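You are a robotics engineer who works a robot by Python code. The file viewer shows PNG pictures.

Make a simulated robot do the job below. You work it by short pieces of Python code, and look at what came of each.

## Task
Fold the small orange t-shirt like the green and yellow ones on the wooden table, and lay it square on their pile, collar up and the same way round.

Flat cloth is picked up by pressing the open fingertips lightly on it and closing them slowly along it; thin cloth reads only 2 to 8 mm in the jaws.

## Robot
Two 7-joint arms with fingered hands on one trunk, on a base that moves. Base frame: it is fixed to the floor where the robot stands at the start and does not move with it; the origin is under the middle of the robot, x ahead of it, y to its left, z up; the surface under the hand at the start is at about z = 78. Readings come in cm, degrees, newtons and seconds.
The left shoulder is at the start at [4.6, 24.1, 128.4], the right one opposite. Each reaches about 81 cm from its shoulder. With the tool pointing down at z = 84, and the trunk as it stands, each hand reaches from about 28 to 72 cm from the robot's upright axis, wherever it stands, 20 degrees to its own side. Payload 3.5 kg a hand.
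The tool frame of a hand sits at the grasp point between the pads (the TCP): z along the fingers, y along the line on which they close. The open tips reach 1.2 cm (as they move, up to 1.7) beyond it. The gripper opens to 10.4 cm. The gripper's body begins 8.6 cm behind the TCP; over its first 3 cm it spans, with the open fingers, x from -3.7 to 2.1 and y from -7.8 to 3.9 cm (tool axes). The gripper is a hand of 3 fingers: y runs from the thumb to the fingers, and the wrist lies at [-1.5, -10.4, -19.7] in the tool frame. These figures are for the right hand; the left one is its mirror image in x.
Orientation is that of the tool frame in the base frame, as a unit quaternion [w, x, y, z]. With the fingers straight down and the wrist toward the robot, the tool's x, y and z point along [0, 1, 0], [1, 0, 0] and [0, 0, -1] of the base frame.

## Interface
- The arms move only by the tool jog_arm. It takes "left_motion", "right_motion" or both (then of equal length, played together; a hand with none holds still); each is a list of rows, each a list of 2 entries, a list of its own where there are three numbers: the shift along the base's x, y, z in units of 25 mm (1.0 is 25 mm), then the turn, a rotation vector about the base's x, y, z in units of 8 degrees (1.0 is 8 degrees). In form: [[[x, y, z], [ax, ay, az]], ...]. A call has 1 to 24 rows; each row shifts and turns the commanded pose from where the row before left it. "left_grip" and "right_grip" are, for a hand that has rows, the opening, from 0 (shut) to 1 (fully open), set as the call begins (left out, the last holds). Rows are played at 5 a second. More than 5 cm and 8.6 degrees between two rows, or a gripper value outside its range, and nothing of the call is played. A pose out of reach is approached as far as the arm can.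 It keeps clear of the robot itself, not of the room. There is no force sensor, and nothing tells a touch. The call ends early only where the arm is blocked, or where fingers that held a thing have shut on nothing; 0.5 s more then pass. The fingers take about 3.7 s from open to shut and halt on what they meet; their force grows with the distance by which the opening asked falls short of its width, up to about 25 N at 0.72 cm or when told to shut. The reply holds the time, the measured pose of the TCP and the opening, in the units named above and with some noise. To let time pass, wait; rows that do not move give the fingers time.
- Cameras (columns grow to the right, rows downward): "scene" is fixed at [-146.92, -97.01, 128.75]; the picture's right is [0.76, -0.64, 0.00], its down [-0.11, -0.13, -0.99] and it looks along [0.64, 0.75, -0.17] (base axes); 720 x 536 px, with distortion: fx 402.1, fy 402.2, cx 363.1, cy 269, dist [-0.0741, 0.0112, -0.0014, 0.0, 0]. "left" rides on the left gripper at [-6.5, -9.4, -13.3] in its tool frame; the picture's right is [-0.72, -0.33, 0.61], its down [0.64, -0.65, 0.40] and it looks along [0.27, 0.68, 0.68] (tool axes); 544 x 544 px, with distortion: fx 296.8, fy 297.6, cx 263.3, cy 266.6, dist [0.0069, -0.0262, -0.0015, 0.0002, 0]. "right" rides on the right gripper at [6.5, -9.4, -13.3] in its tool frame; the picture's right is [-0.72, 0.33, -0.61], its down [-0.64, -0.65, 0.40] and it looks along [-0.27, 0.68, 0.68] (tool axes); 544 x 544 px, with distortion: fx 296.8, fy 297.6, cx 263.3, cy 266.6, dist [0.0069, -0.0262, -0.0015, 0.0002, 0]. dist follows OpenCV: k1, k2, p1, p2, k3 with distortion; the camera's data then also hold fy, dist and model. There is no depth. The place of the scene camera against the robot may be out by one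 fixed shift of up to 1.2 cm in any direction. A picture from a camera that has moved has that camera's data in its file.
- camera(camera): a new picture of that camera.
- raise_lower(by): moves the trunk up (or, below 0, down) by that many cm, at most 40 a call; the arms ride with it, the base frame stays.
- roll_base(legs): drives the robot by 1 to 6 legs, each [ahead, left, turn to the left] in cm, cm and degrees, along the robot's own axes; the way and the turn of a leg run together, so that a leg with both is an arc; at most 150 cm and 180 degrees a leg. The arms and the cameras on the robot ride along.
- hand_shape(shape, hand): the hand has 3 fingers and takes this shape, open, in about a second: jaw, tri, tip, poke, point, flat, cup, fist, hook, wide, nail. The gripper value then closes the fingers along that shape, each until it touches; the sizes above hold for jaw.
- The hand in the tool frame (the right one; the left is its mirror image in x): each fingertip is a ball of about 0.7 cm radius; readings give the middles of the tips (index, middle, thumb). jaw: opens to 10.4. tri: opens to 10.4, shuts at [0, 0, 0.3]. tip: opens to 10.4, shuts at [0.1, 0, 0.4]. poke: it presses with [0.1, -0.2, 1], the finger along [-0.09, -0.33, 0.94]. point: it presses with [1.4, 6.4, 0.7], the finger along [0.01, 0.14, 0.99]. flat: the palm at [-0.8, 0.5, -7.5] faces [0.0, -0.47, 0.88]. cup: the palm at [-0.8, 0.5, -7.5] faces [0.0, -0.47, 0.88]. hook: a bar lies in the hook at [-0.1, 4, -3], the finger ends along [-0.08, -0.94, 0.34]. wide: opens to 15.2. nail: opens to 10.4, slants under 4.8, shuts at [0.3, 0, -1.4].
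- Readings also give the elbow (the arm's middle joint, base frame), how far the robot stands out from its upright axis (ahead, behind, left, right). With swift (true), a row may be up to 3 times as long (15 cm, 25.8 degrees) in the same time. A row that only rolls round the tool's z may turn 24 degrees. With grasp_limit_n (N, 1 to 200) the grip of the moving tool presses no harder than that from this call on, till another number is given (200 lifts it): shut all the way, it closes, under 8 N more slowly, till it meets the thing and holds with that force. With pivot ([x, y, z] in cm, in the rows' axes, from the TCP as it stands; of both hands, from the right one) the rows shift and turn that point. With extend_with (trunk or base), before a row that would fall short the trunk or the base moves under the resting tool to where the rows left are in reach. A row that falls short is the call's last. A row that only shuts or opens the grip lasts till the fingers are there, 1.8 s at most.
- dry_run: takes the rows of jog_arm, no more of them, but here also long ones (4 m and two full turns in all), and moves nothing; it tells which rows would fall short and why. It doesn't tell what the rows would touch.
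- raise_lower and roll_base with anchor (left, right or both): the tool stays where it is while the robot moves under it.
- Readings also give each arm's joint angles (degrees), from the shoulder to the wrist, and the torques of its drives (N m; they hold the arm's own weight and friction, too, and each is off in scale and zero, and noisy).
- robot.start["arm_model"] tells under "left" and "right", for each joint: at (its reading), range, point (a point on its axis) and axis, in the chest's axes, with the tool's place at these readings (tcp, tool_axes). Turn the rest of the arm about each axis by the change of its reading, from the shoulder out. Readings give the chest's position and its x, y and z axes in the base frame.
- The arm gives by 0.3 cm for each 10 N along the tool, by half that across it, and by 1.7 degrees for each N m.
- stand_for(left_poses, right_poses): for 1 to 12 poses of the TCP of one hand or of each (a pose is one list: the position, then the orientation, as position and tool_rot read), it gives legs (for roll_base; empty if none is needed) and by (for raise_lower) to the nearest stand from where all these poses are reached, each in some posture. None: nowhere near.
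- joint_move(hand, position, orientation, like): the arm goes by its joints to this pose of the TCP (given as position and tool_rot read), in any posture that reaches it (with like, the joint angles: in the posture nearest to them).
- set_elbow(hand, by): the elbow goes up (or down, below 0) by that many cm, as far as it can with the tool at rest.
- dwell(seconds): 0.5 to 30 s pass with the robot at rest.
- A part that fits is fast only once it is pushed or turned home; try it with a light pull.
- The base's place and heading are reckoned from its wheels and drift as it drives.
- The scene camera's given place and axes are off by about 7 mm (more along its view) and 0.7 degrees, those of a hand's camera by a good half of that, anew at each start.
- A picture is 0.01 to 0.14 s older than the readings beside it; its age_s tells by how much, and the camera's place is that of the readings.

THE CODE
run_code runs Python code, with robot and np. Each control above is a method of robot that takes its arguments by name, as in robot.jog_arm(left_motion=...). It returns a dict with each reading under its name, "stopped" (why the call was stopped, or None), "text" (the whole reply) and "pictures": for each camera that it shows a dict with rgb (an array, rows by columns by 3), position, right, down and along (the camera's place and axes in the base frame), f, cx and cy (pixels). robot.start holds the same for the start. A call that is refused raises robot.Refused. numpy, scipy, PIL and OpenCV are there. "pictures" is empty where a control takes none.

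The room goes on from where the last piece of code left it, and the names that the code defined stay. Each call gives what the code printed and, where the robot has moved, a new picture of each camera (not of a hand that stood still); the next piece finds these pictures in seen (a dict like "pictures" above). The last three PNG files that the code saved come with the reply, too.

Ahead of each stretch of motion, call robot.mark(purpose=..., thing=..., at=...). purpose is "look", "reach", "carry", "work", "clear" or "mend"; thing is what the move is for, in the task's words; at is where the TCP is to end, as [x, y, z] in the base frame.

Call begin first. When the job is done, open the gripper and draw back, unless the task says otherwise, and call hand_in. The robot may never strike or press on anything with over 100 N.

Request:
begin()

```text
The code runs in /workdir/runs/start0.
time_s: 0.0
left_position: [47.24, -1.91, 118.3]
left_tool_rot: [0.0, 0.707, 0.707, 0.0]
left_gripper_width: 10.37
left_shape: jaw
left_fingertips: [[-0.65, 5.83, 0.3], [1.08, 5.93, 0.42], [0.02, -5.89, 0.28]]
left_joint angles: [87.4, 6.3, -64.2, 100.4, 47.3, -111.5, 75.3]
left_joint torques: [10.74, -1.48, 4.97, -0.16, -0.39, 0.4, 0.05]
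left_elbow: [34.8, 24.8, 126.0]
right_position: [32.05, -39.11, 100.86]
right_tool_rot: [0.0, 0.707, 0.707, 0.0]
right_gripper_width: 10.37
right_shape: jaw
right_fingertips: [[0.61, 5.74, 0.28], [-1.11, 5.89, 0.36], [-0.04, -5.85, 0.14]]
right_joint angles: [-38.6, 55.7, 38.6, 140.8, 51.1, -69.4, 26.5]
right_joint torques: [1.78, 5.85, 4.62, 1.64, -0.17, 0.48, -0.02]
right_elbow: [-4.3, -50.0, 115.5]
trunk travel left (down, up): [-37.9, 37.5]
robot x, y, heading: [-0.62, -0.07, 0.1]
stands out: [55.0, 24.0, 31.0, 58.0]
chest position: [2.62, 0.0, 128.49]
chest axes: [[0.9973, 0.0, -0.0729], [0.0, 1.0, 0.0], [0.0729, 0.0, 0.9973]]
at 0 s; pictures: scene, right, left
```

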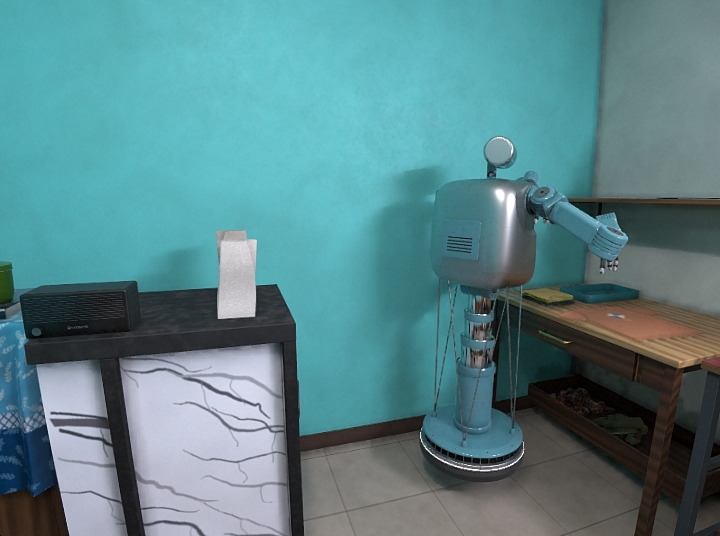

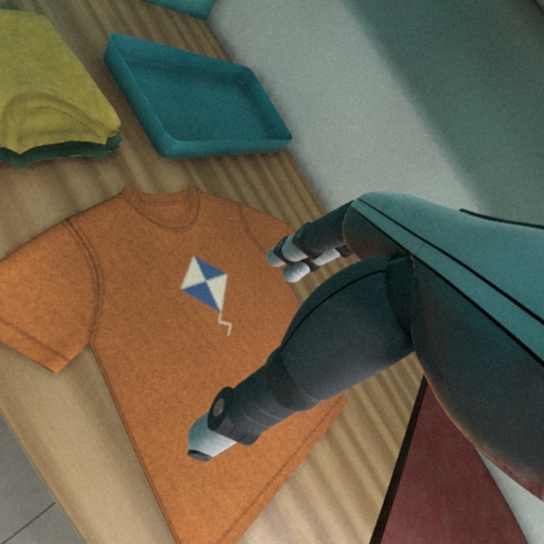

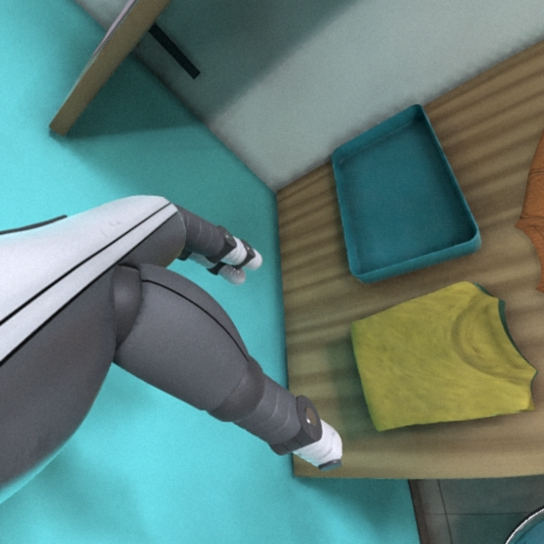

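```python
import numpy as np, cv2, os
from PIL import Image
S=robot.start
print(S.keys())
for k,p in S['pictures'].items():
    print(k,{a:(np.round(b,3).tolist() if a!='rgb' and not isinstance(b,str) else (b if isinstance(b,str) else b.shape)) for a,b in p.items()})
print(S['arm_model'])
print(os.getcwd(), os.listdir('.'))
p=S['pictures']['scene']
im=Image.fromarray(p['rgb']).crop((480,230,720,430)).resize((1200,1000),Image.LANCZOS); im.save('sc.png')
Image.fromarray(S['pictures']['left']['rgb']).resize((1088,1088),Image.LANCZOS).save('l.png')
Image.fromarray(S['pictures']['right']['rgb']).resize((1088,1088),Image.LANCZOS).save('r.png')
```

```text
dict_keys(['stopped', 'text', 'time_s', 'left_position', 'left_tool_rot', 'left_gripper_width', 'left_shape', 'left_fingertips', 'left_joint angles', 'left_joint torques', 'left_elbow', 'right_position', 'right_tool_rot', 'right_gripper_width', 'right_shape', 'right_fingertips', 'right_joint angles', 'right_joint torques', 'right_elbow', 'trunk travel left (down, up)', 'robot x, y, heading', 'stands out', 'chest position', 'chest axes', 'pictures', 'arm_model'])
scene {'position': [-146.92, -97.01, 128.75], 'right': [0.764, -0.645, 0.0], 'down': [-0.11, -0.13, -0.986], 'along': [0.636, 0.753, -0.17], 'f': 402.1, 'cx': 363.1, 'cy': 269.0, 'fy': 402.2, 'dist': [-0.074, 0.011, -0.001, 0.0, 0.0], 'model': 'radial', 'age_s': 0.054, 'rgb': (536, 720, 3)}
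right {'position': [22.65, -32.54, 114.15], 'right': [0.327, -0.718, 0.614], 'down': [-0.653, -0.641, -0.403], 'along': [0.683, -0.27, -0.679], 'f': 296.8, 'cx': 263.3, 'cy': 266.6, 'fy': 297.6, 'dist': [0.007, -0.026, -0.002, 0.0, 0.0], 'model': 'radial', 'age_s': 0.053, 'rgb': (544, 544, 3)}
left {'position': [37.82, -8.33, 131.67], 'right': [-0.327, -0.719, -0.613], 'down': [-0.653, 0.641, -0.404], 'along': [0.683, 0.268, -0.679], 'f': 296.8, 'cx': 263.3, 'cy': 266.6, 'fy': 297.6, 'dist': [0.007, -0.026, -0.002, 0.0, 0.0], 'model': 'radial', 'age_s': 0.031, 'rgb': (544, 544, 3)}
{'left': {'at': [87.4, 6.31, -64.18, 100.45, 47.25, -111.54, 75.27], 'range': [[-66.0, 170.0], [-23.0, 147.0], [-147.0, 147.0], [2.0, 144.0], [-164.0, 164.0], [-115.0, 115.0], [-172.0, 172.0]], 'point': [[2.0, 17.35, 0.0], [2.0, 24.05, 0.0], [10.98, 25.05, -0.41], [32.29, 24.8, -0.12], [34.59, 16.62, 3.82], [33.39, -0.41, 11.99], [37.01, -0.41, 7.85]], 'axis': [[0.0, -1.0, 0.0], [0.0454, 0.0, 0.999], [-0.9929, -0.1099, 0.0451], [0.007, -0.4329, -0.9014], [0.0634, 0.8998, -0.4317], [-0.7281, -0.2541, -0.6366], [-0.6582, -0.0004, 0.7529]], 'slides': [False, False, False, False, False, False, False], 'tcp': [45.24, -1.91, -6.92], 'tool_axes': [[-0.0001, 1.0, 0.0005], [0.9974, 0.0001, 0.0726], [0.0726, 0.0005, -0.9974]]}, 'right': {'at': [-38.59, 55.73, 38.55, 140.78, 51.06, -69.44, 26.48], 'range': [[-66.0, 170.0], [-23.0, 147.0], [-147.0, 147.0], [2.0, 144.0], [-164.0, 164.0], [-115.0, 115.0], [-172.0, 172.0]], 'point': [[2.0, -17.35, 0.0], [2.0, -24.05, 0.0], [-1.18, -31.53, -3.98], [-5.92, -49.98, -13.52], [3.2, -48.54, -11.95], [19.51, -40.62, -6.52], [23.13, -40.62, -10.66]], 'axis': [[0.0, -1.0, 0.0], [-0.7816, 0.0, 0.6238], [-0.3513, -0.8264, -0.4402], [-0.084, -0.4404, 0.8939], [0.8617, 0.4183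, 0.2871], [0.3363, -0.8947, 0.294], [0.6583, 0.0001, -0.7528]], 'slides': [False, False, False, False, False, False, False], 'tcp': [31.36, -39.11, -25.43], 'tool_axes': [[-0.0007, 1.0, -0.0005], [0.9974, 0.0007, 0.0727], [0.0727, -0.0005, -0.9974]]}}
/workdir/runs/start0 ['now.json', '.link', '.new', '.mark', '.shown', 'printed.txt', 'pics']
at 0 s; pictures: sc.png, l.png, r.png
```

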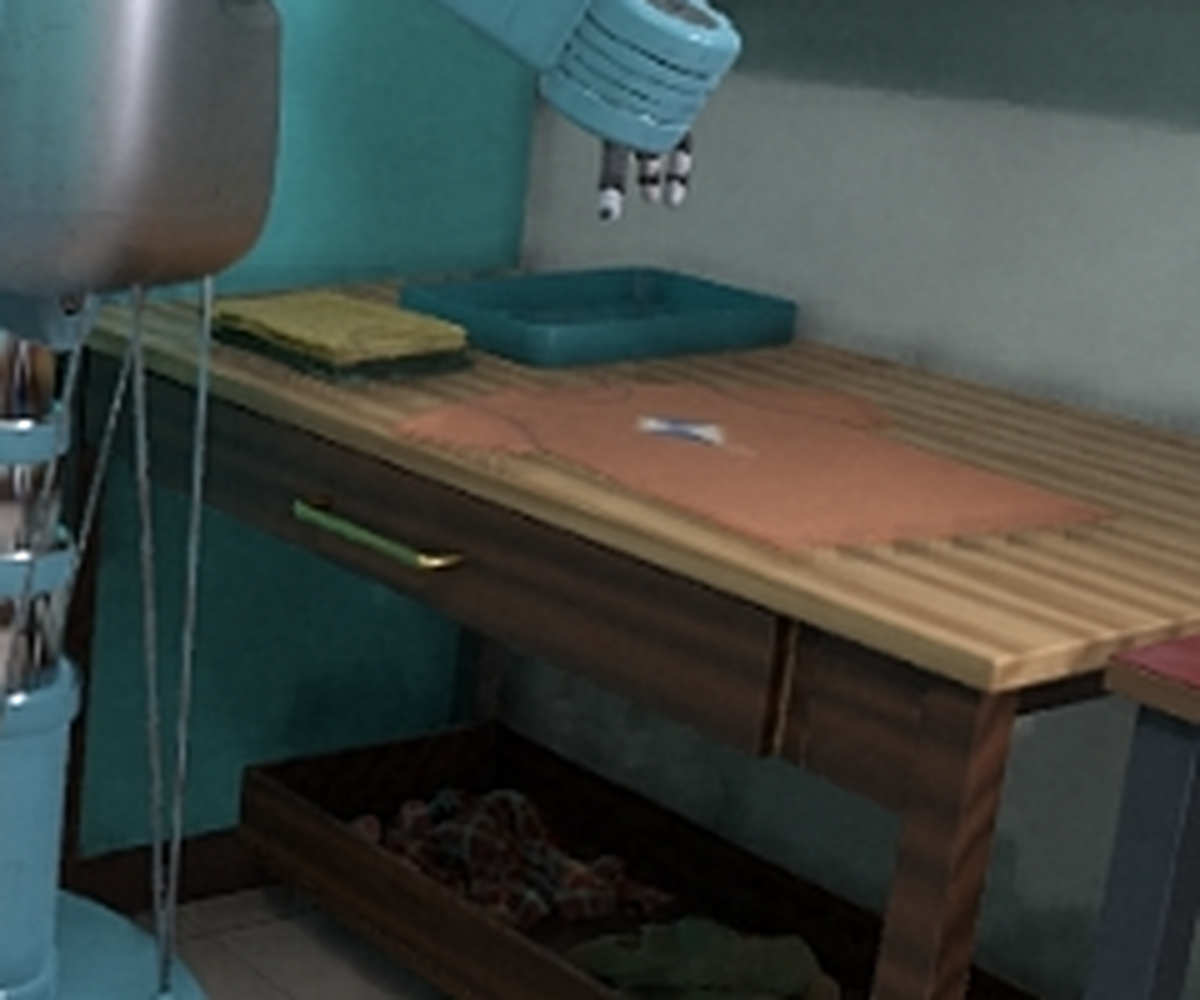

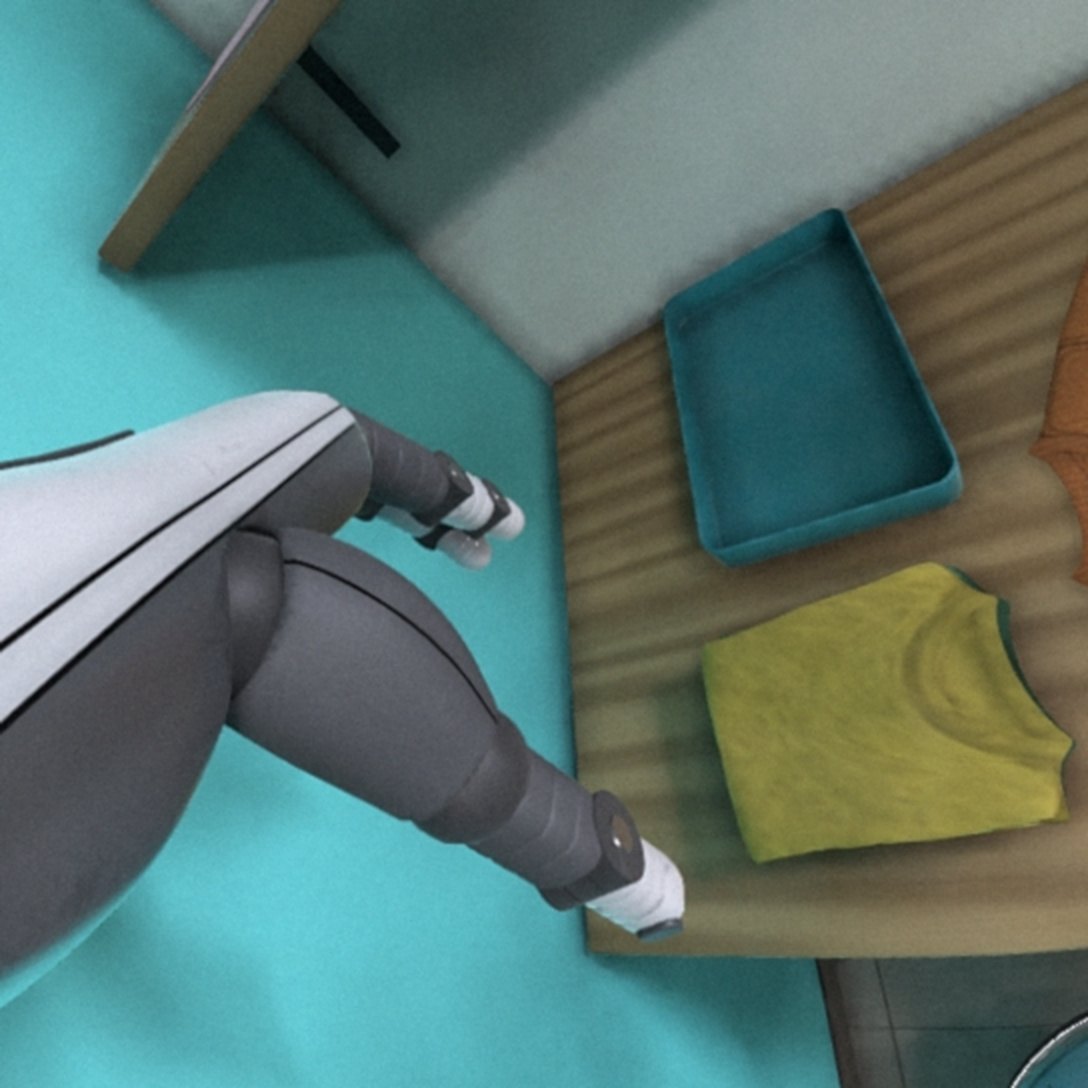

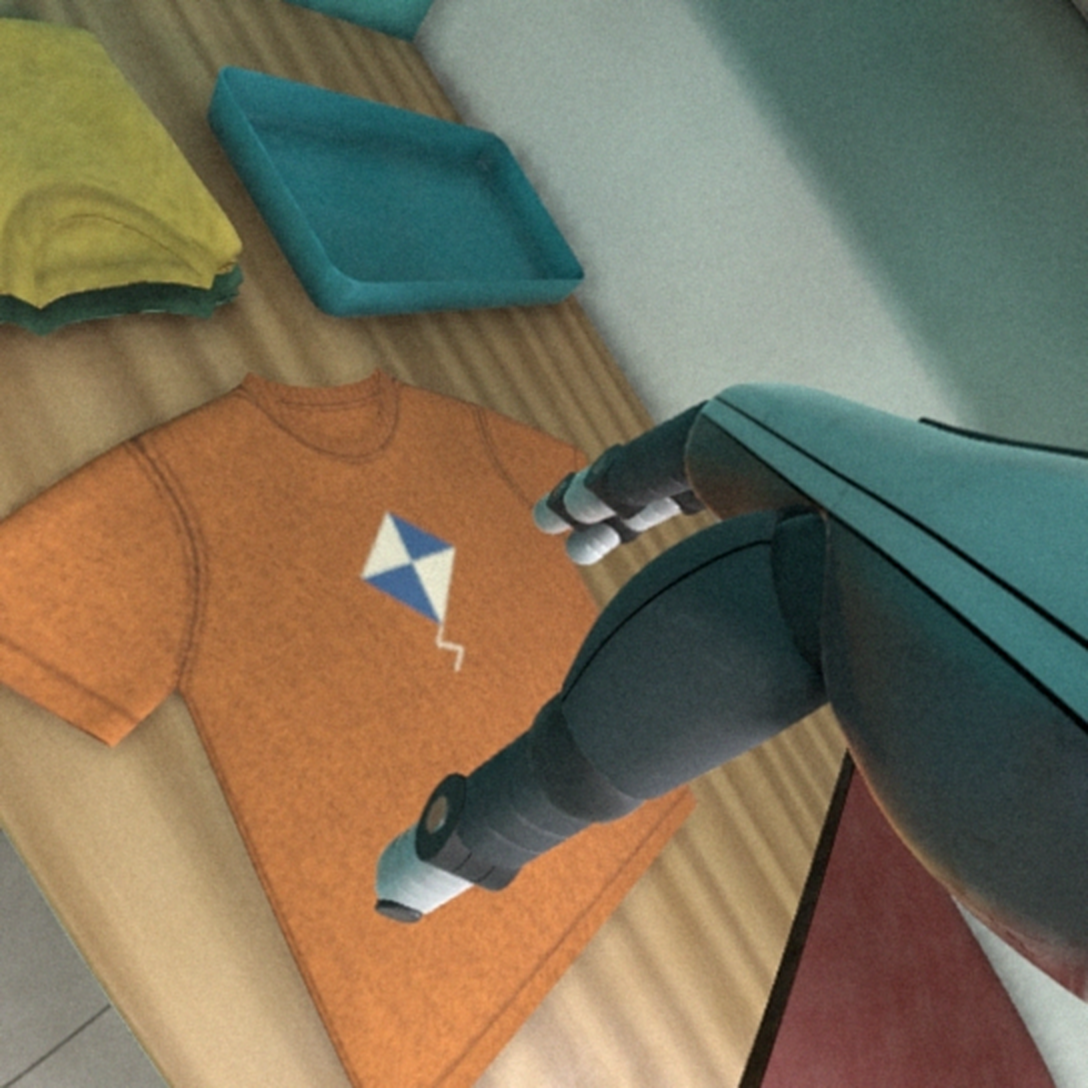

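```python
def proj(p,P):
    P=np.asarray(P,float); sh=P.shape[:-1]; P=P.reshape(-1,3)
    d=P-np.array(p['position'])
    R=np.array([p['right'],p['down'],p['along']],float)
    c=d@R.T
    x=c[:,0]/c[:,2]; y=c[:,1]/c[:,2]
    k1,k2,p1,p2,k3=p['dist']
    r2=x*x+y*y
    f=1+k1*r2+k2*r2**2+k3*r2**3
    xd=x*f+2*p1*x*y+p2*(r2+2*x*x); yd=y*f+p1*(r2+2*y*y)+2*p2*x*y
    u=p['f']*xd+p['cx']; v=p.get('fy',p['f'])*yd+p['cy']
    bad=(c[:,2]<=0)|(r2>2.6)
    u[bad]=-1e4; v[bad]=-1e4
    return np.stack([u,v],-1).reshape(sh+(2,))
def ray(p,u,v):
    K=np.array([[p['f'],0,p['cx']],[0,p.get('fy',p['f']),p['cy']],[0,0,1]])
    n=cv2.undistortPointsIter(np.array([[[u,v]]],float),K,np.array(p['dist'],float),None,None,(3,50,1e-9))[0,0]
    R=np.array([p['right'],p['down'],p['along']],float)
    d=np.array([n[0],n[1],1])@R
    return np.array(p['position'],float),d/np.linalg.norm(d)
def onz(p,u,v,z):
    o,d=ray(p,u,v); return o+d*(z-o[2])/d[2]
def tri(*obs):
    A=np.zeros((3,3));b=np.zeros(3);rs=[]
    for p,u,v in obs:
        o,d=ray(p,u,v);M=np.eye(3)-np.outer(d,d);A+=M;b+=M@o;rs.append((o,M))
    X=np.linalg.solve(A,b)
    return X,[round(float(np.linalg.norm(M@(X-o))),2) for o,M in rs]
def top(p,z=78,xr=(15,95),yr=(-70,50),s=10,grid=True):
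    # up = +x, left = +y
    xs=xr[1]-(np.arange(int((xr[1]-xr[0])*s))+.5)/s
    ys=yr[1]-(np.arange(int((yr[1]-yr[0])*s))+.5)/s
    X,Y=np.meshgrid(xs,ys,indexing='ij')
    uv=proj(p,np.stack([X,Y,np.full_like(X,z)],-1)).astype(np.float32)
    im=cv2.remap(np.ascontiguousarray(p['rgb']),uv[...,0],uv[...,1],cv2.INTER_CUBIC)
    if grid:
        ov=im.copy()
        for x in range(int(np.ceil(xr[0]/5)*5),int(xr[1])+1,5):
            r=int((xr[1]-x)*s); cv2.line(ov,(0,r),(im.shape[1],r),(255,255,255),1)
        for y in range(int(np.ceil(yr[0]/5)*5),int(yr[1])+1,5):
            c=int((yr[1]-y)*s); cv2.line(ov,(c,0),(c,im.shape[0]),(255,255,255),1)
        im=cv2.addWeighted(ov,.25,im,.75,0)
        for x in range(int(np.ceil(xr[0]/5)*5),int(xr[1])+1,5):
            cv2.putText(im,str(x),(2,int((xr[1]-x)*s)+4),0,.45,(255,255,0),1)
        for y in range(int(np.ceil(yr[0]/5)*5),int(yr[1])+1,5):
            cv2.putText(im,str(y),(int((yr[1]-y)*s)-10,12),0,.45,(255,255,0),1)
    return im
def save(im,n): Image.fromarray(im).save(n)
P0=S['pictures']
for k in P0: save(top(P0[k]),'top_%s.png'%k)
print(tri((P0['left'],1031/2,451/2),(P0['right'],388/2,371/2)))
print(tri((P0['left'],1074/2,579/2),(P0['right'],249/2,372/2)))
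print('yellow collar near',tri((P0['left'],1074/2,743/2),(P0['right'],42/2,307/2)))
```

```text
(array([ 60.65088322, -28.69417482,  79.20564777]), [0.44, 0.44])
(array([ 51.12071915, -22.78759831,  79.49155077]), [0.11, 0.11])
yellow collar near (array([ 42.94284733, -14.76564724,  82.20965282]), [0.27, 0.27])
at 0 s; pictures: top_scene.png, top_right.png, top_left.png
```

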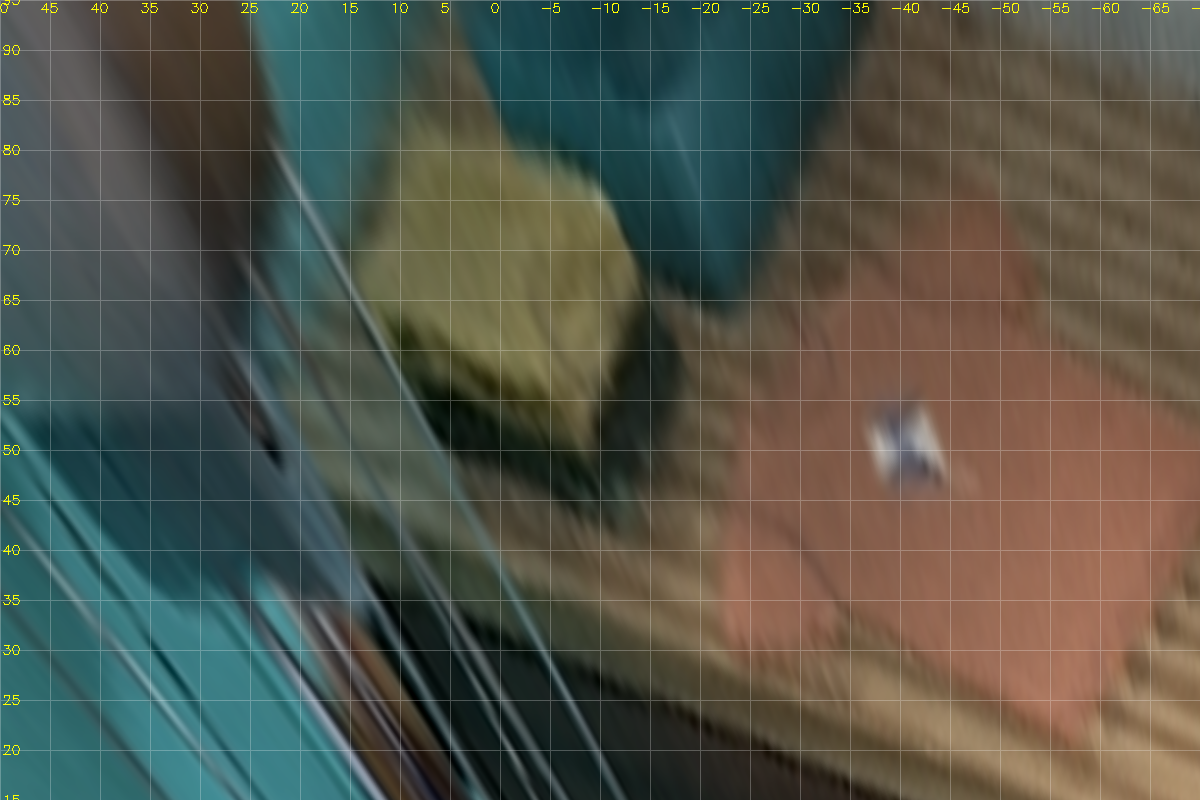

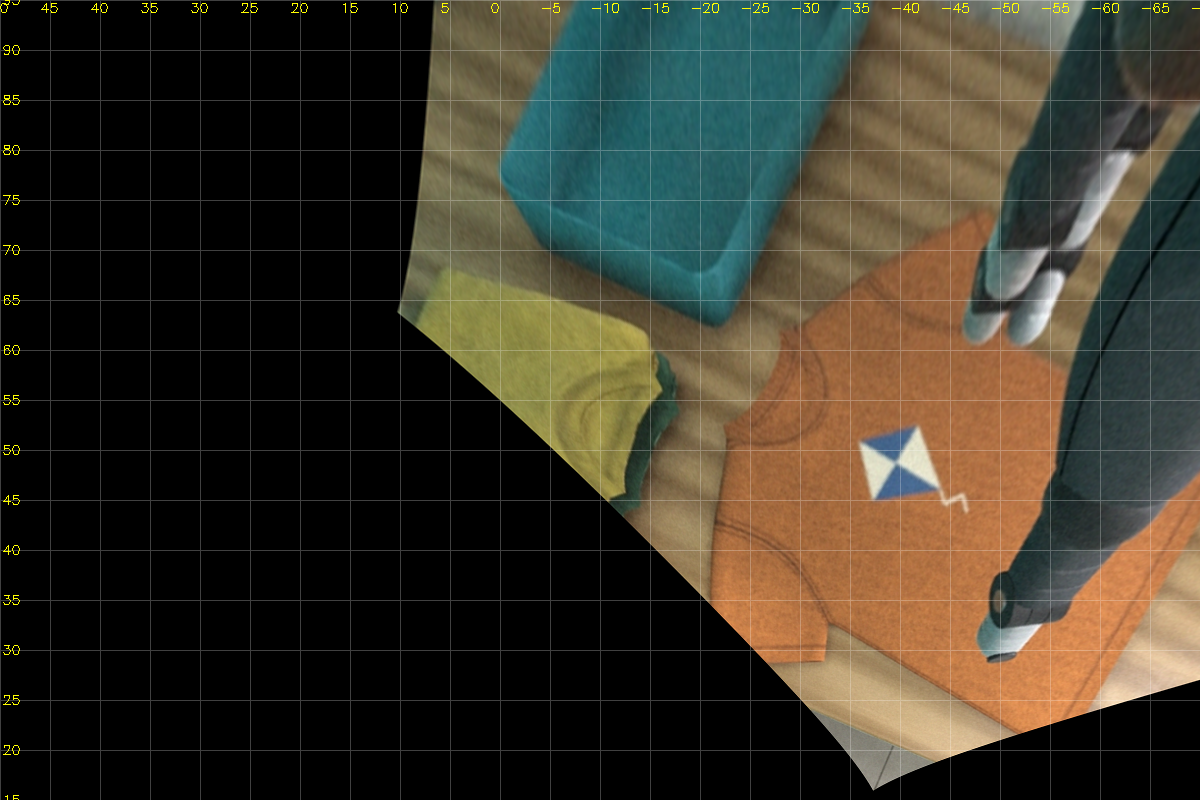

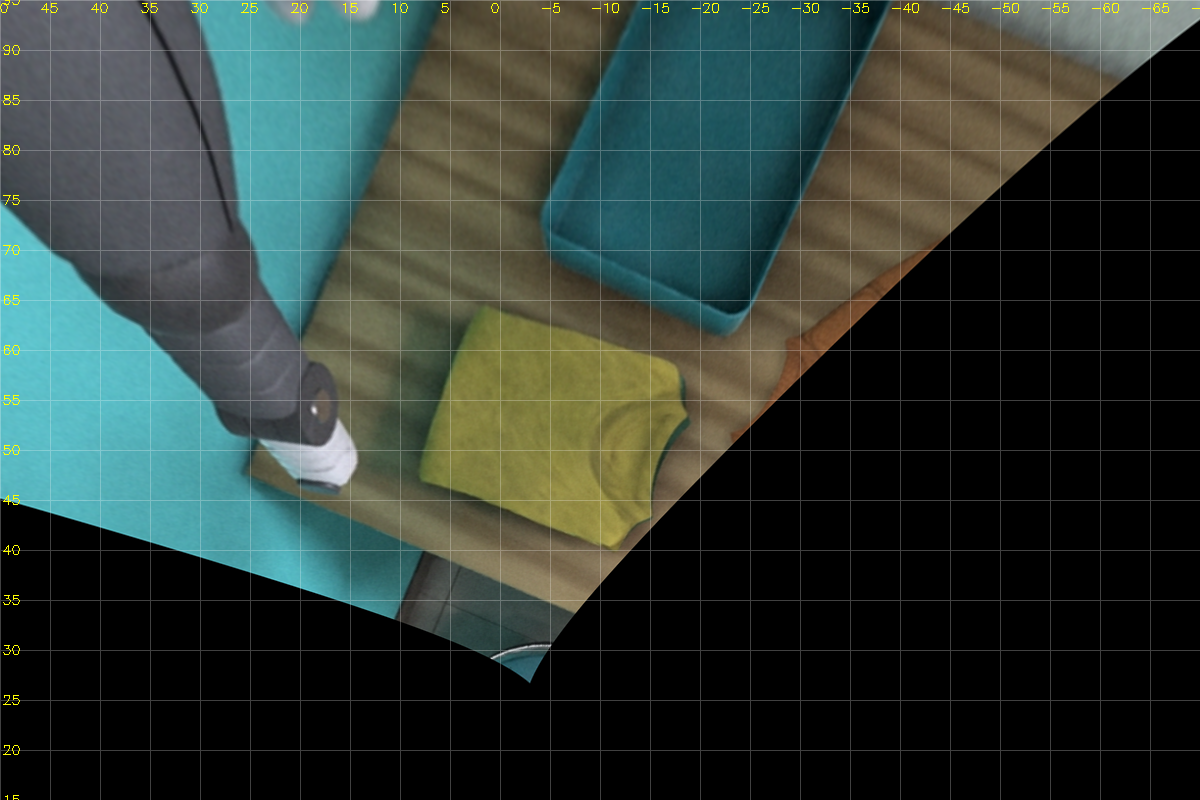

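```python
def crop(p,box,k,n,gain=1.0):
    a=np.clip(p['rgb'].astype(float)*gain,0,255).astype(np.uint8)
    im=Image.fromarray(a).crop(box); im=im.resize((im.width*k,im.height*k),Image.LANCZOS); im.save(n)
def avg(cam,n=6):
    ps=[robot.camera(camera=cam)['pictures'][cam] for i in range(n)]
    p=dict(ps[-1]); p['rgb']=np.mean([q['rgb'].astype(float) for q in ps],0).round().astype(np.uint8); return p
A0={c:avg(c) for c in ['left','right','scene']}
crop(A0['left'],(340,260,544,450),5,'a.png',1.4)
crop(A0['right'],(0,0,260,260),4,'b.png',1.3)
crop(A0['scene'],(510,275,610,325),12,'c.png',1.6)
print(robot.camera(camera='scene')['text'])
```

```text
taken
at 0 s; pictures: a.png, b.png, c.png
```

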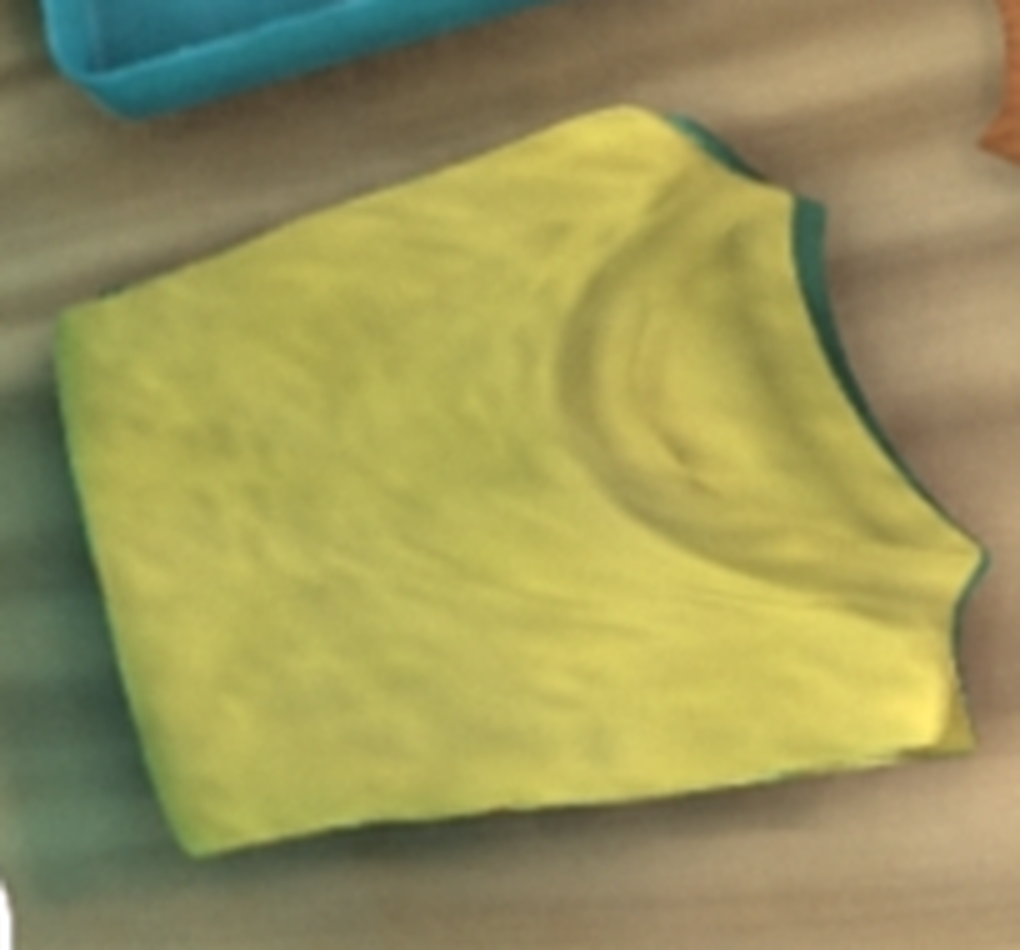

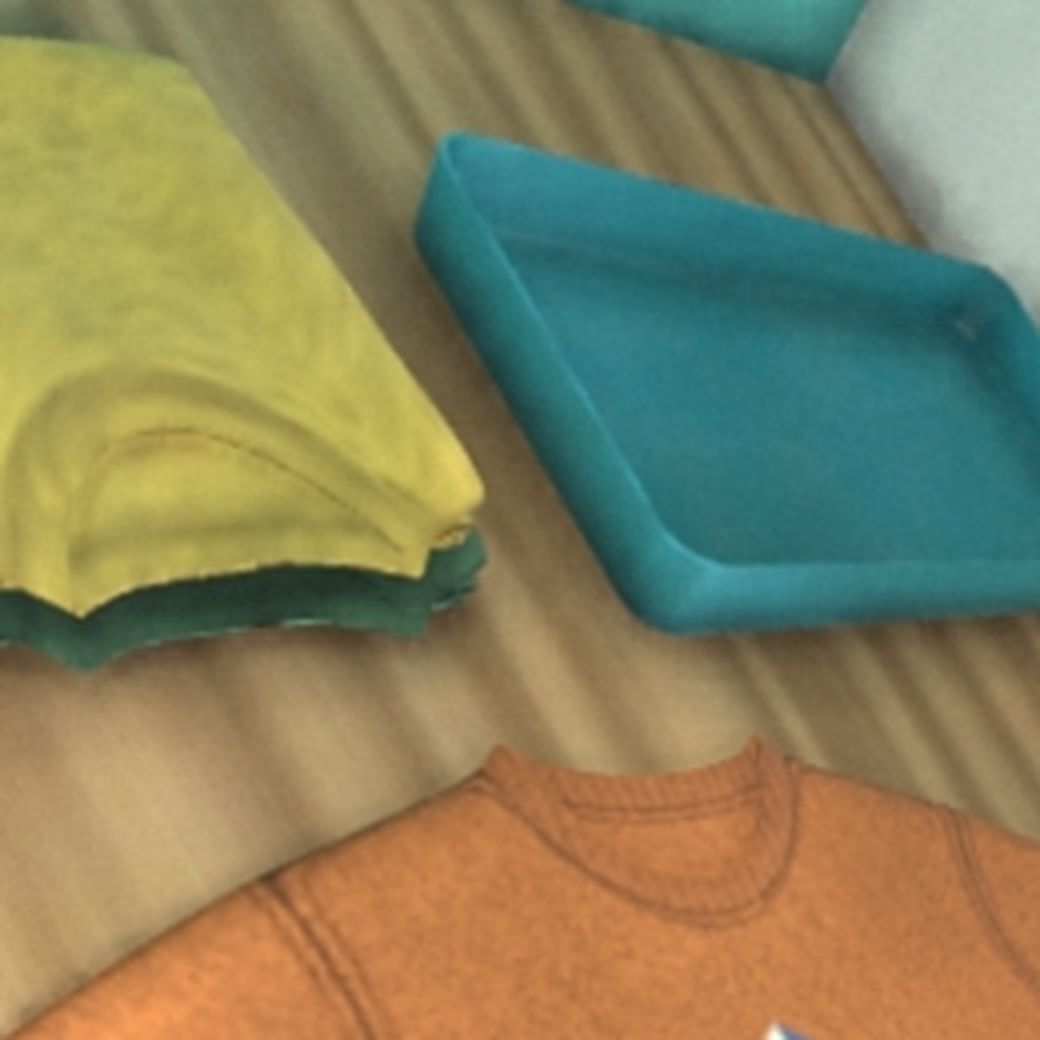

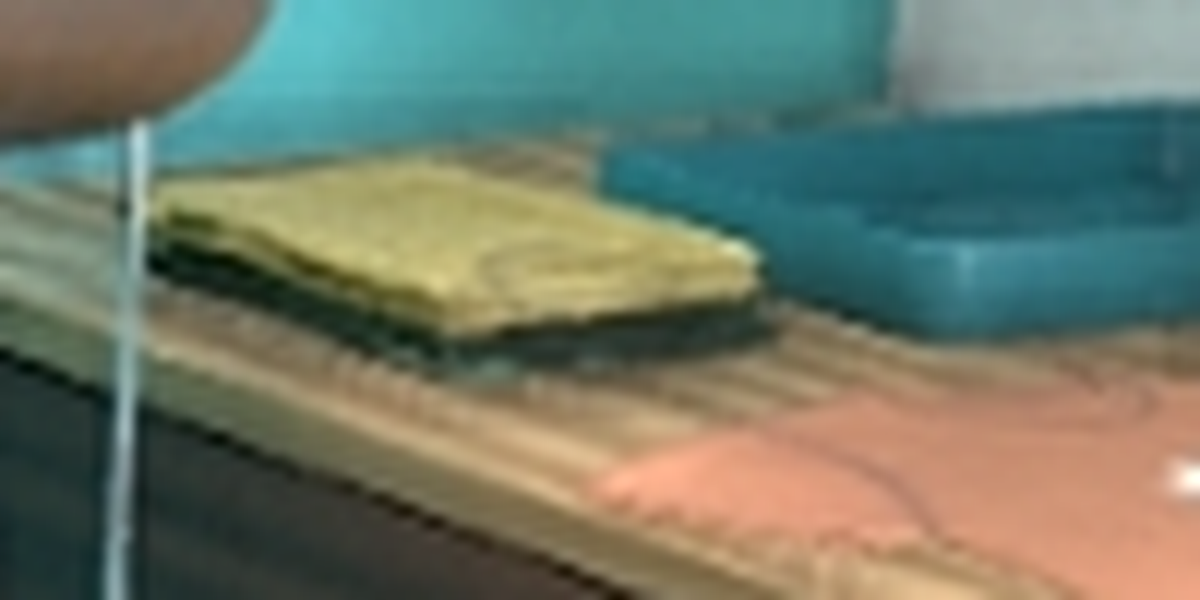

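```python
L,Rr,Sc=A0['left'],A0['right'],A0['scene']
def c(x0,y0,k,u,v): return (x0+(u+.5)/k-.5,y0+(v+.5)/k-.5)
for n,l,r in [('y near',(985,557),(82,615)),('y far',(793,197),(422,577)),('g far',(824,205),(420,636)),('o far',(980,147),(757,737)),('y far back corner',(60,315),(185,62))]:
    print(n,tri((L,*c(340,260,5,*l)),(Rr,*c(0,0,4,*r))))
print('table far-left corner',tri((L,553/2,385/2),(Rr,*c(0,0,4,827,83))))
print('kite',tri((Rr,414/2,561/2),(Sc,480+683/5,230+428/5)))
print('hem far',tri((Rr,696/2,800/2),(Sc,480+1120/5,230+513/5)))
print('sleeve near',tri((Rr,112/2,746/2),(Sc,480+520/5,230+453/5)))
def topr(p,z,org,ang,ur,vr,s=15,grid=True):
    # local frame: u along heading ang (up in picture), v to its left
    us=ur[1]-(np.arange(int((ur[1]-ur[0])*s))+.5)/s
    vs=vr[1]-(np.arange(int((vr[1]-vr[0])*s))+.5)/s
    U,V=np.meshgrid(us,vs,indexing='ij'); a=np.radians(ang)
    X=org[0]+U*np.cos(a)-V*np.sin(a); Y=org[1]+U*np.sin(a)+V*np.cos(a)
    uv=proj(p,np.stack([X,Y,np.full_like(X,z)],-1)).astype(np.float32)
    im=cv2.remap(np.ascontiguousarray(p['rgb']),uv[...,0],uv[...,1],cv2.INTER_CUBIC)
    im=np.clip(im*1.25,0,255).astype(np.uint8)
    if grid:
        ov=im.copy()
        for x in range(int(np.ceil(ur[0]/5)*5),int(ur[1])+1,5):
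            r=int((ur[1]-x)*s); cv2.line(ov,(0,r),(im.shape[1],r),(255,255,255),1)
        for y in range(int(np.ceil(vr[0]/5)*5),int(vr[1])+1,5):
            cc=int((vr[1]-y)*s); cv2.line(ov,(cc,0),(cc,im.shape[0]),(255,255,255),1)
        im=cv2.addWeighted(ov,.3,im,.7,0)
        for x in range(int(np.ceil(ur[0]/5)*5),int(ur[1])+1,5):
            cv2.putText(im,str(x),(2,int((ur[1]-x)*s)+4),0,.45,(255,255,0),1)
        for y in range(int(np.ceil(vr[0]/5)*5),int(vr[1])+1,5):
            cv2.putText(im,str(y),(int((vr[1]-y)*s)-10,12),0,.45,(255,255,0),1)
    return im
save(topr(Rr,78.3,(45.7,-44.5),-29,(-30,30),(-35,45)),'a.png')
save(topr(L,81.5,(52,-5),-19,(-20,20),(-20,20),25),'b.png')
save(topr(Sc,78.3,(45.7,-44.5),-29,(-30,50),(-45,75),10),'c.png')
```

```text
y near (array([ 42.96043067, -14.735442  ,  82.18180004]), [0.2, 0.2])
y far (array([ 52.2756296 , -18.01217269,  81.9994056 ]), [0.12, 0.12])
g far (array([ 52.15975993, -18.73345591,  79.96348062]), [0.04, 0.04])
o far (array([ 52.14519792, -25.41351181,  83.94563631]), [4.24, 4.24])
y far back corner (array([62.15858948,  0.63826102, 82.77589856]), [0.23, 0.23])
table far-left corner (array([110.41085169,  -1.87748457,  79.00332881]), [0.32, 0.32])
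kite (array([ 49.46863091, -40.49362917,  77.81717426]), [0.73, 0.73])
hem far (array([ 48.67265252, -73.70402771,  77.87566606]), [0.51, 0.51])
sleeve near (array([ 29.20481285, -33.38619194,  78.35787355]), [1.04, 1.04])
at 0 s; pictures: a.png, b.png, c.png
```

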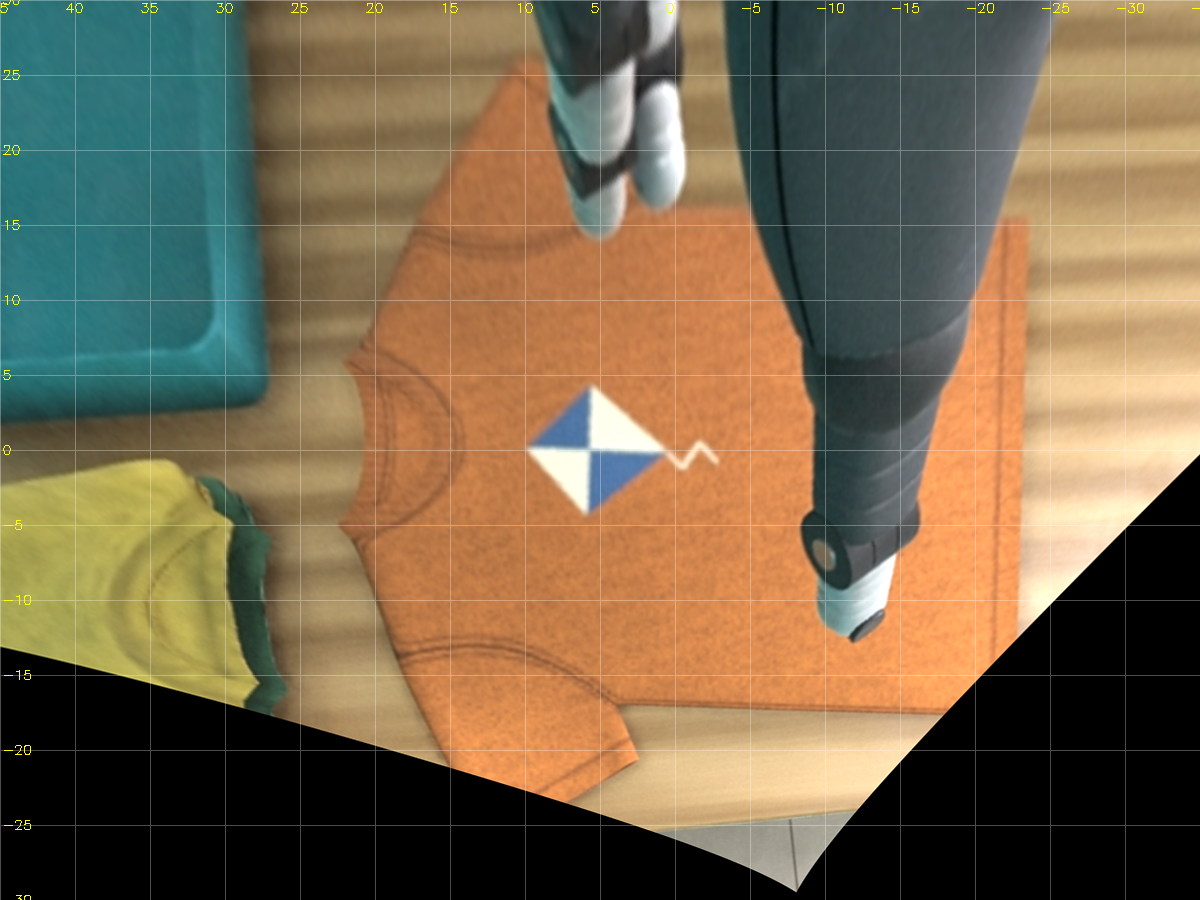

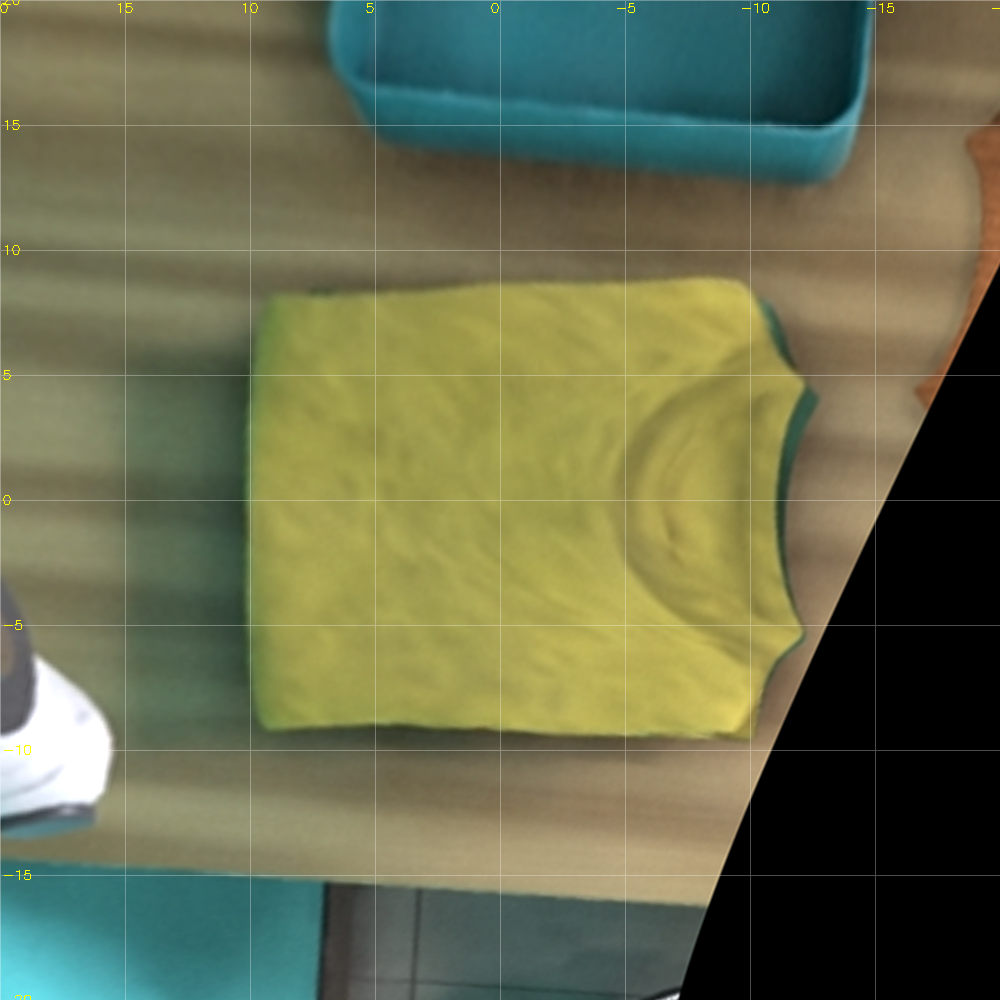

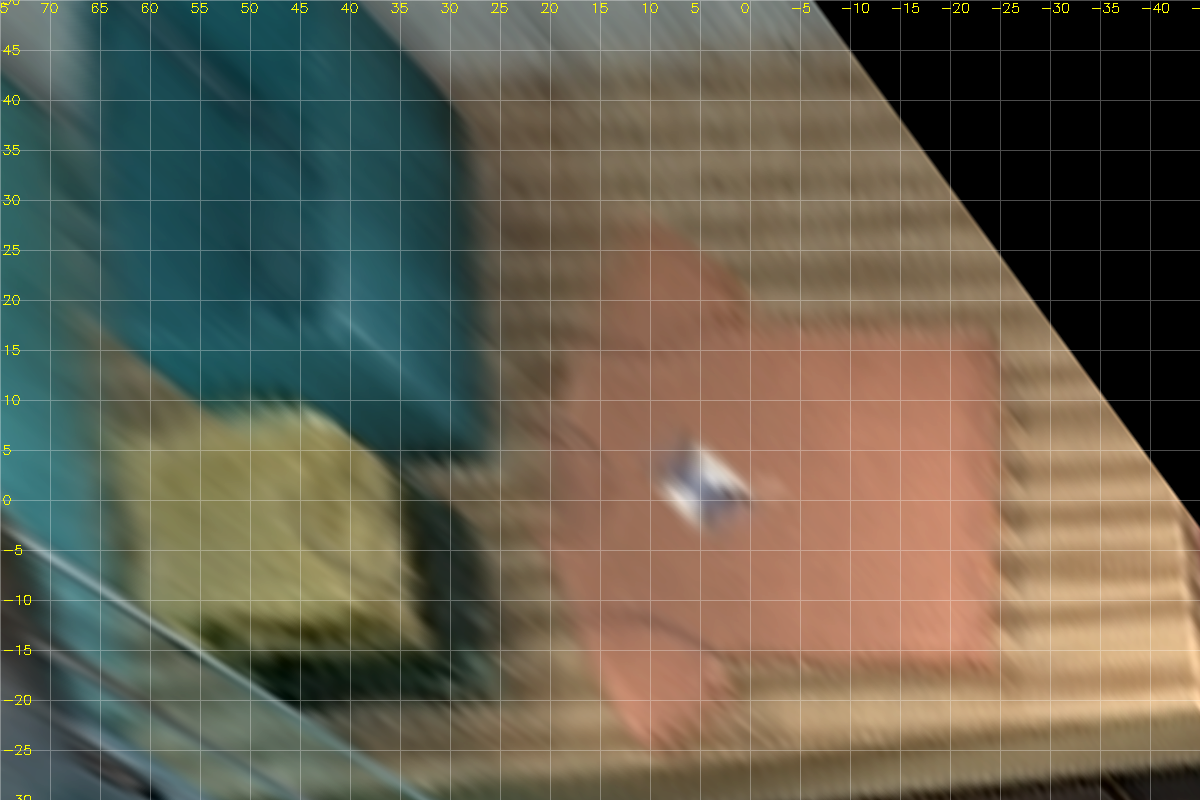

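```python
from scipy.spatial.transform import Rotation as Rot, Slerp
ORG=np.array([45.5,-44.6]); ANG=-30.7
def W(u,v,z,org=None,ang=None):
    org=ORG if org is None else org; a=np.radians(ANG if ang is None else ang)
    return np.array([org[0]+u*np.cos(a)-v*np.sin(a),org[1]+u*np.sin(a)+v*np.cos(a),z])
R0=Rot.from_matrix(np.array([[0,1,0],[1,0,0],[0,0,-1]]).T)
def ori(yaw,pitch=0,roll=0):
    # yaw: heading of tool y; pitch>0: fingers point forward (along tool y heading); roll>0 fingers point to the left
    return Rot.from_euler('z',yaw,degrees=True)*Rot.from_euler('y',-pitch,degrees=True)*Rot.from_euler('x',roll,degrees=True)*R0
def q(R): x=R.as_quat(); return [x[3],x[0],x[1],x[2]]
def Rq(w): return Rot.from_quat([w[1],w[2],w[3],w[0]])
def pose(p,R): return [float(x) for x in list(p)+q(R)]
print(ori(0,30).apply([0,0,1]),ori(0,0,30).apply([0,0,1]))
for name,lp,rp in [
 ('near',[pose(W(-22,8,79),ori(ANG)),pose(W(5,8,81),ori(ANG,-30))],[pose(W(-14,-20,79),ori(ANG)),pose(W(-3,-20,81),ori(ANG,-30))]),
 ('far',[pose(W(22,8,79),ori(ANG))],[pose(W(14,-20,79),ori(ANG))]),
 ('far20',[pose(W(22,8,79),ori(ANG,20))],[pose(W(14,-20,79),ori(ANG,20))]),
 ('both',[pose(W(-22,8,79),ori(ANG)),pose(W(22,8,79),ori(ANG))],[pose(W(-14,-20,79),ori(ANG)),pose(W(14,-20,79),ori(ANG))]),
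 ]:
    try:
        r=robot.stand_for(left_poses=lp,right_poses=rp); print(name,r['text'])
    except Exception as e: print(name,e)
for dx in [4,8,12,16]:
    r=robot.dry_run(left_motion=[[[dx,5,-15.5],[0,0,0]]]); print(dx,r['text'])
save(topr(Rr,78.3,ORG,ANG,(-30,30),(-30,30),18),'a.png')
crop(Sc,(400,130,720,536),3,'b.png',1.6)
```

```text
[ 0.5        0.        -0.8660254] [ 0.         0.5       -0.8660254]
near legs: [[7.5, -30.0, 0.0], [0.0, 0.0, -30.0]]
by: 0.0
far legs: [[7.5, -30.0, 0.0], [0.0, 0.0, -30.0]]
by: -20.0
far20 legs: [[7.5, -30.0, 0.0], [0.0, 0.0, -15.0]]
by: -20.0
both legs: None
by: None
4 every row is in reach
left fingertips at the last pose, as now bent (base frame): [[63.0, 10.0, 79.3], [63.1, 11.7, 79.2], [51.3, 10.6, 79.4]]
8 left hand would fall short: row 1 (row 1: the arm is stretched; short by 3.5 cm and 0.0 degrees; the last pose is in reach with the trunk moved by -15.0 cm; with extend_with the robot looks for a place from which the rows are in reach)
left fingertips at the last pose, as now bent (base frame): [[73.0, 10.0, 79.3], [73.1, 11.7, 79.2], [61.3, 10.6, 79.4]]
12 left hand would fall short: row 1 (row 1: the arm is stretched; short by 15.0 cm and 0.0 degrees; the last pose is in reach with the trunk moved by -30.0 cm; with extend_with the robot looks for a place from which the rows are in reach)
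left fingertips at the last pose, as now bent (base frame): [[83.0, 10.0, 79.3], [83.1, 11.7, 79.2], [71.3, 10.6, 79.4]]
16 left hand would fall short: row 1 (row 1: the arm is stretched; short by 25.4 cm and 0.0 degrees; no clear posture reaches the last pose from here; it does with the base 10.0 cm ahead and 0.0 to the left and the trunk moved by -30.0; with extend_with the robot looks for a place from which the rows are in reach)
left fingertips at the last pose, as now bent (base frame): [[93.0, 10.0, 79.3], [93.1, 11.7, 79.2], [81.3, 10.6, 79.4]]
at 0 s; pictures: scene, a.png, b.png
```

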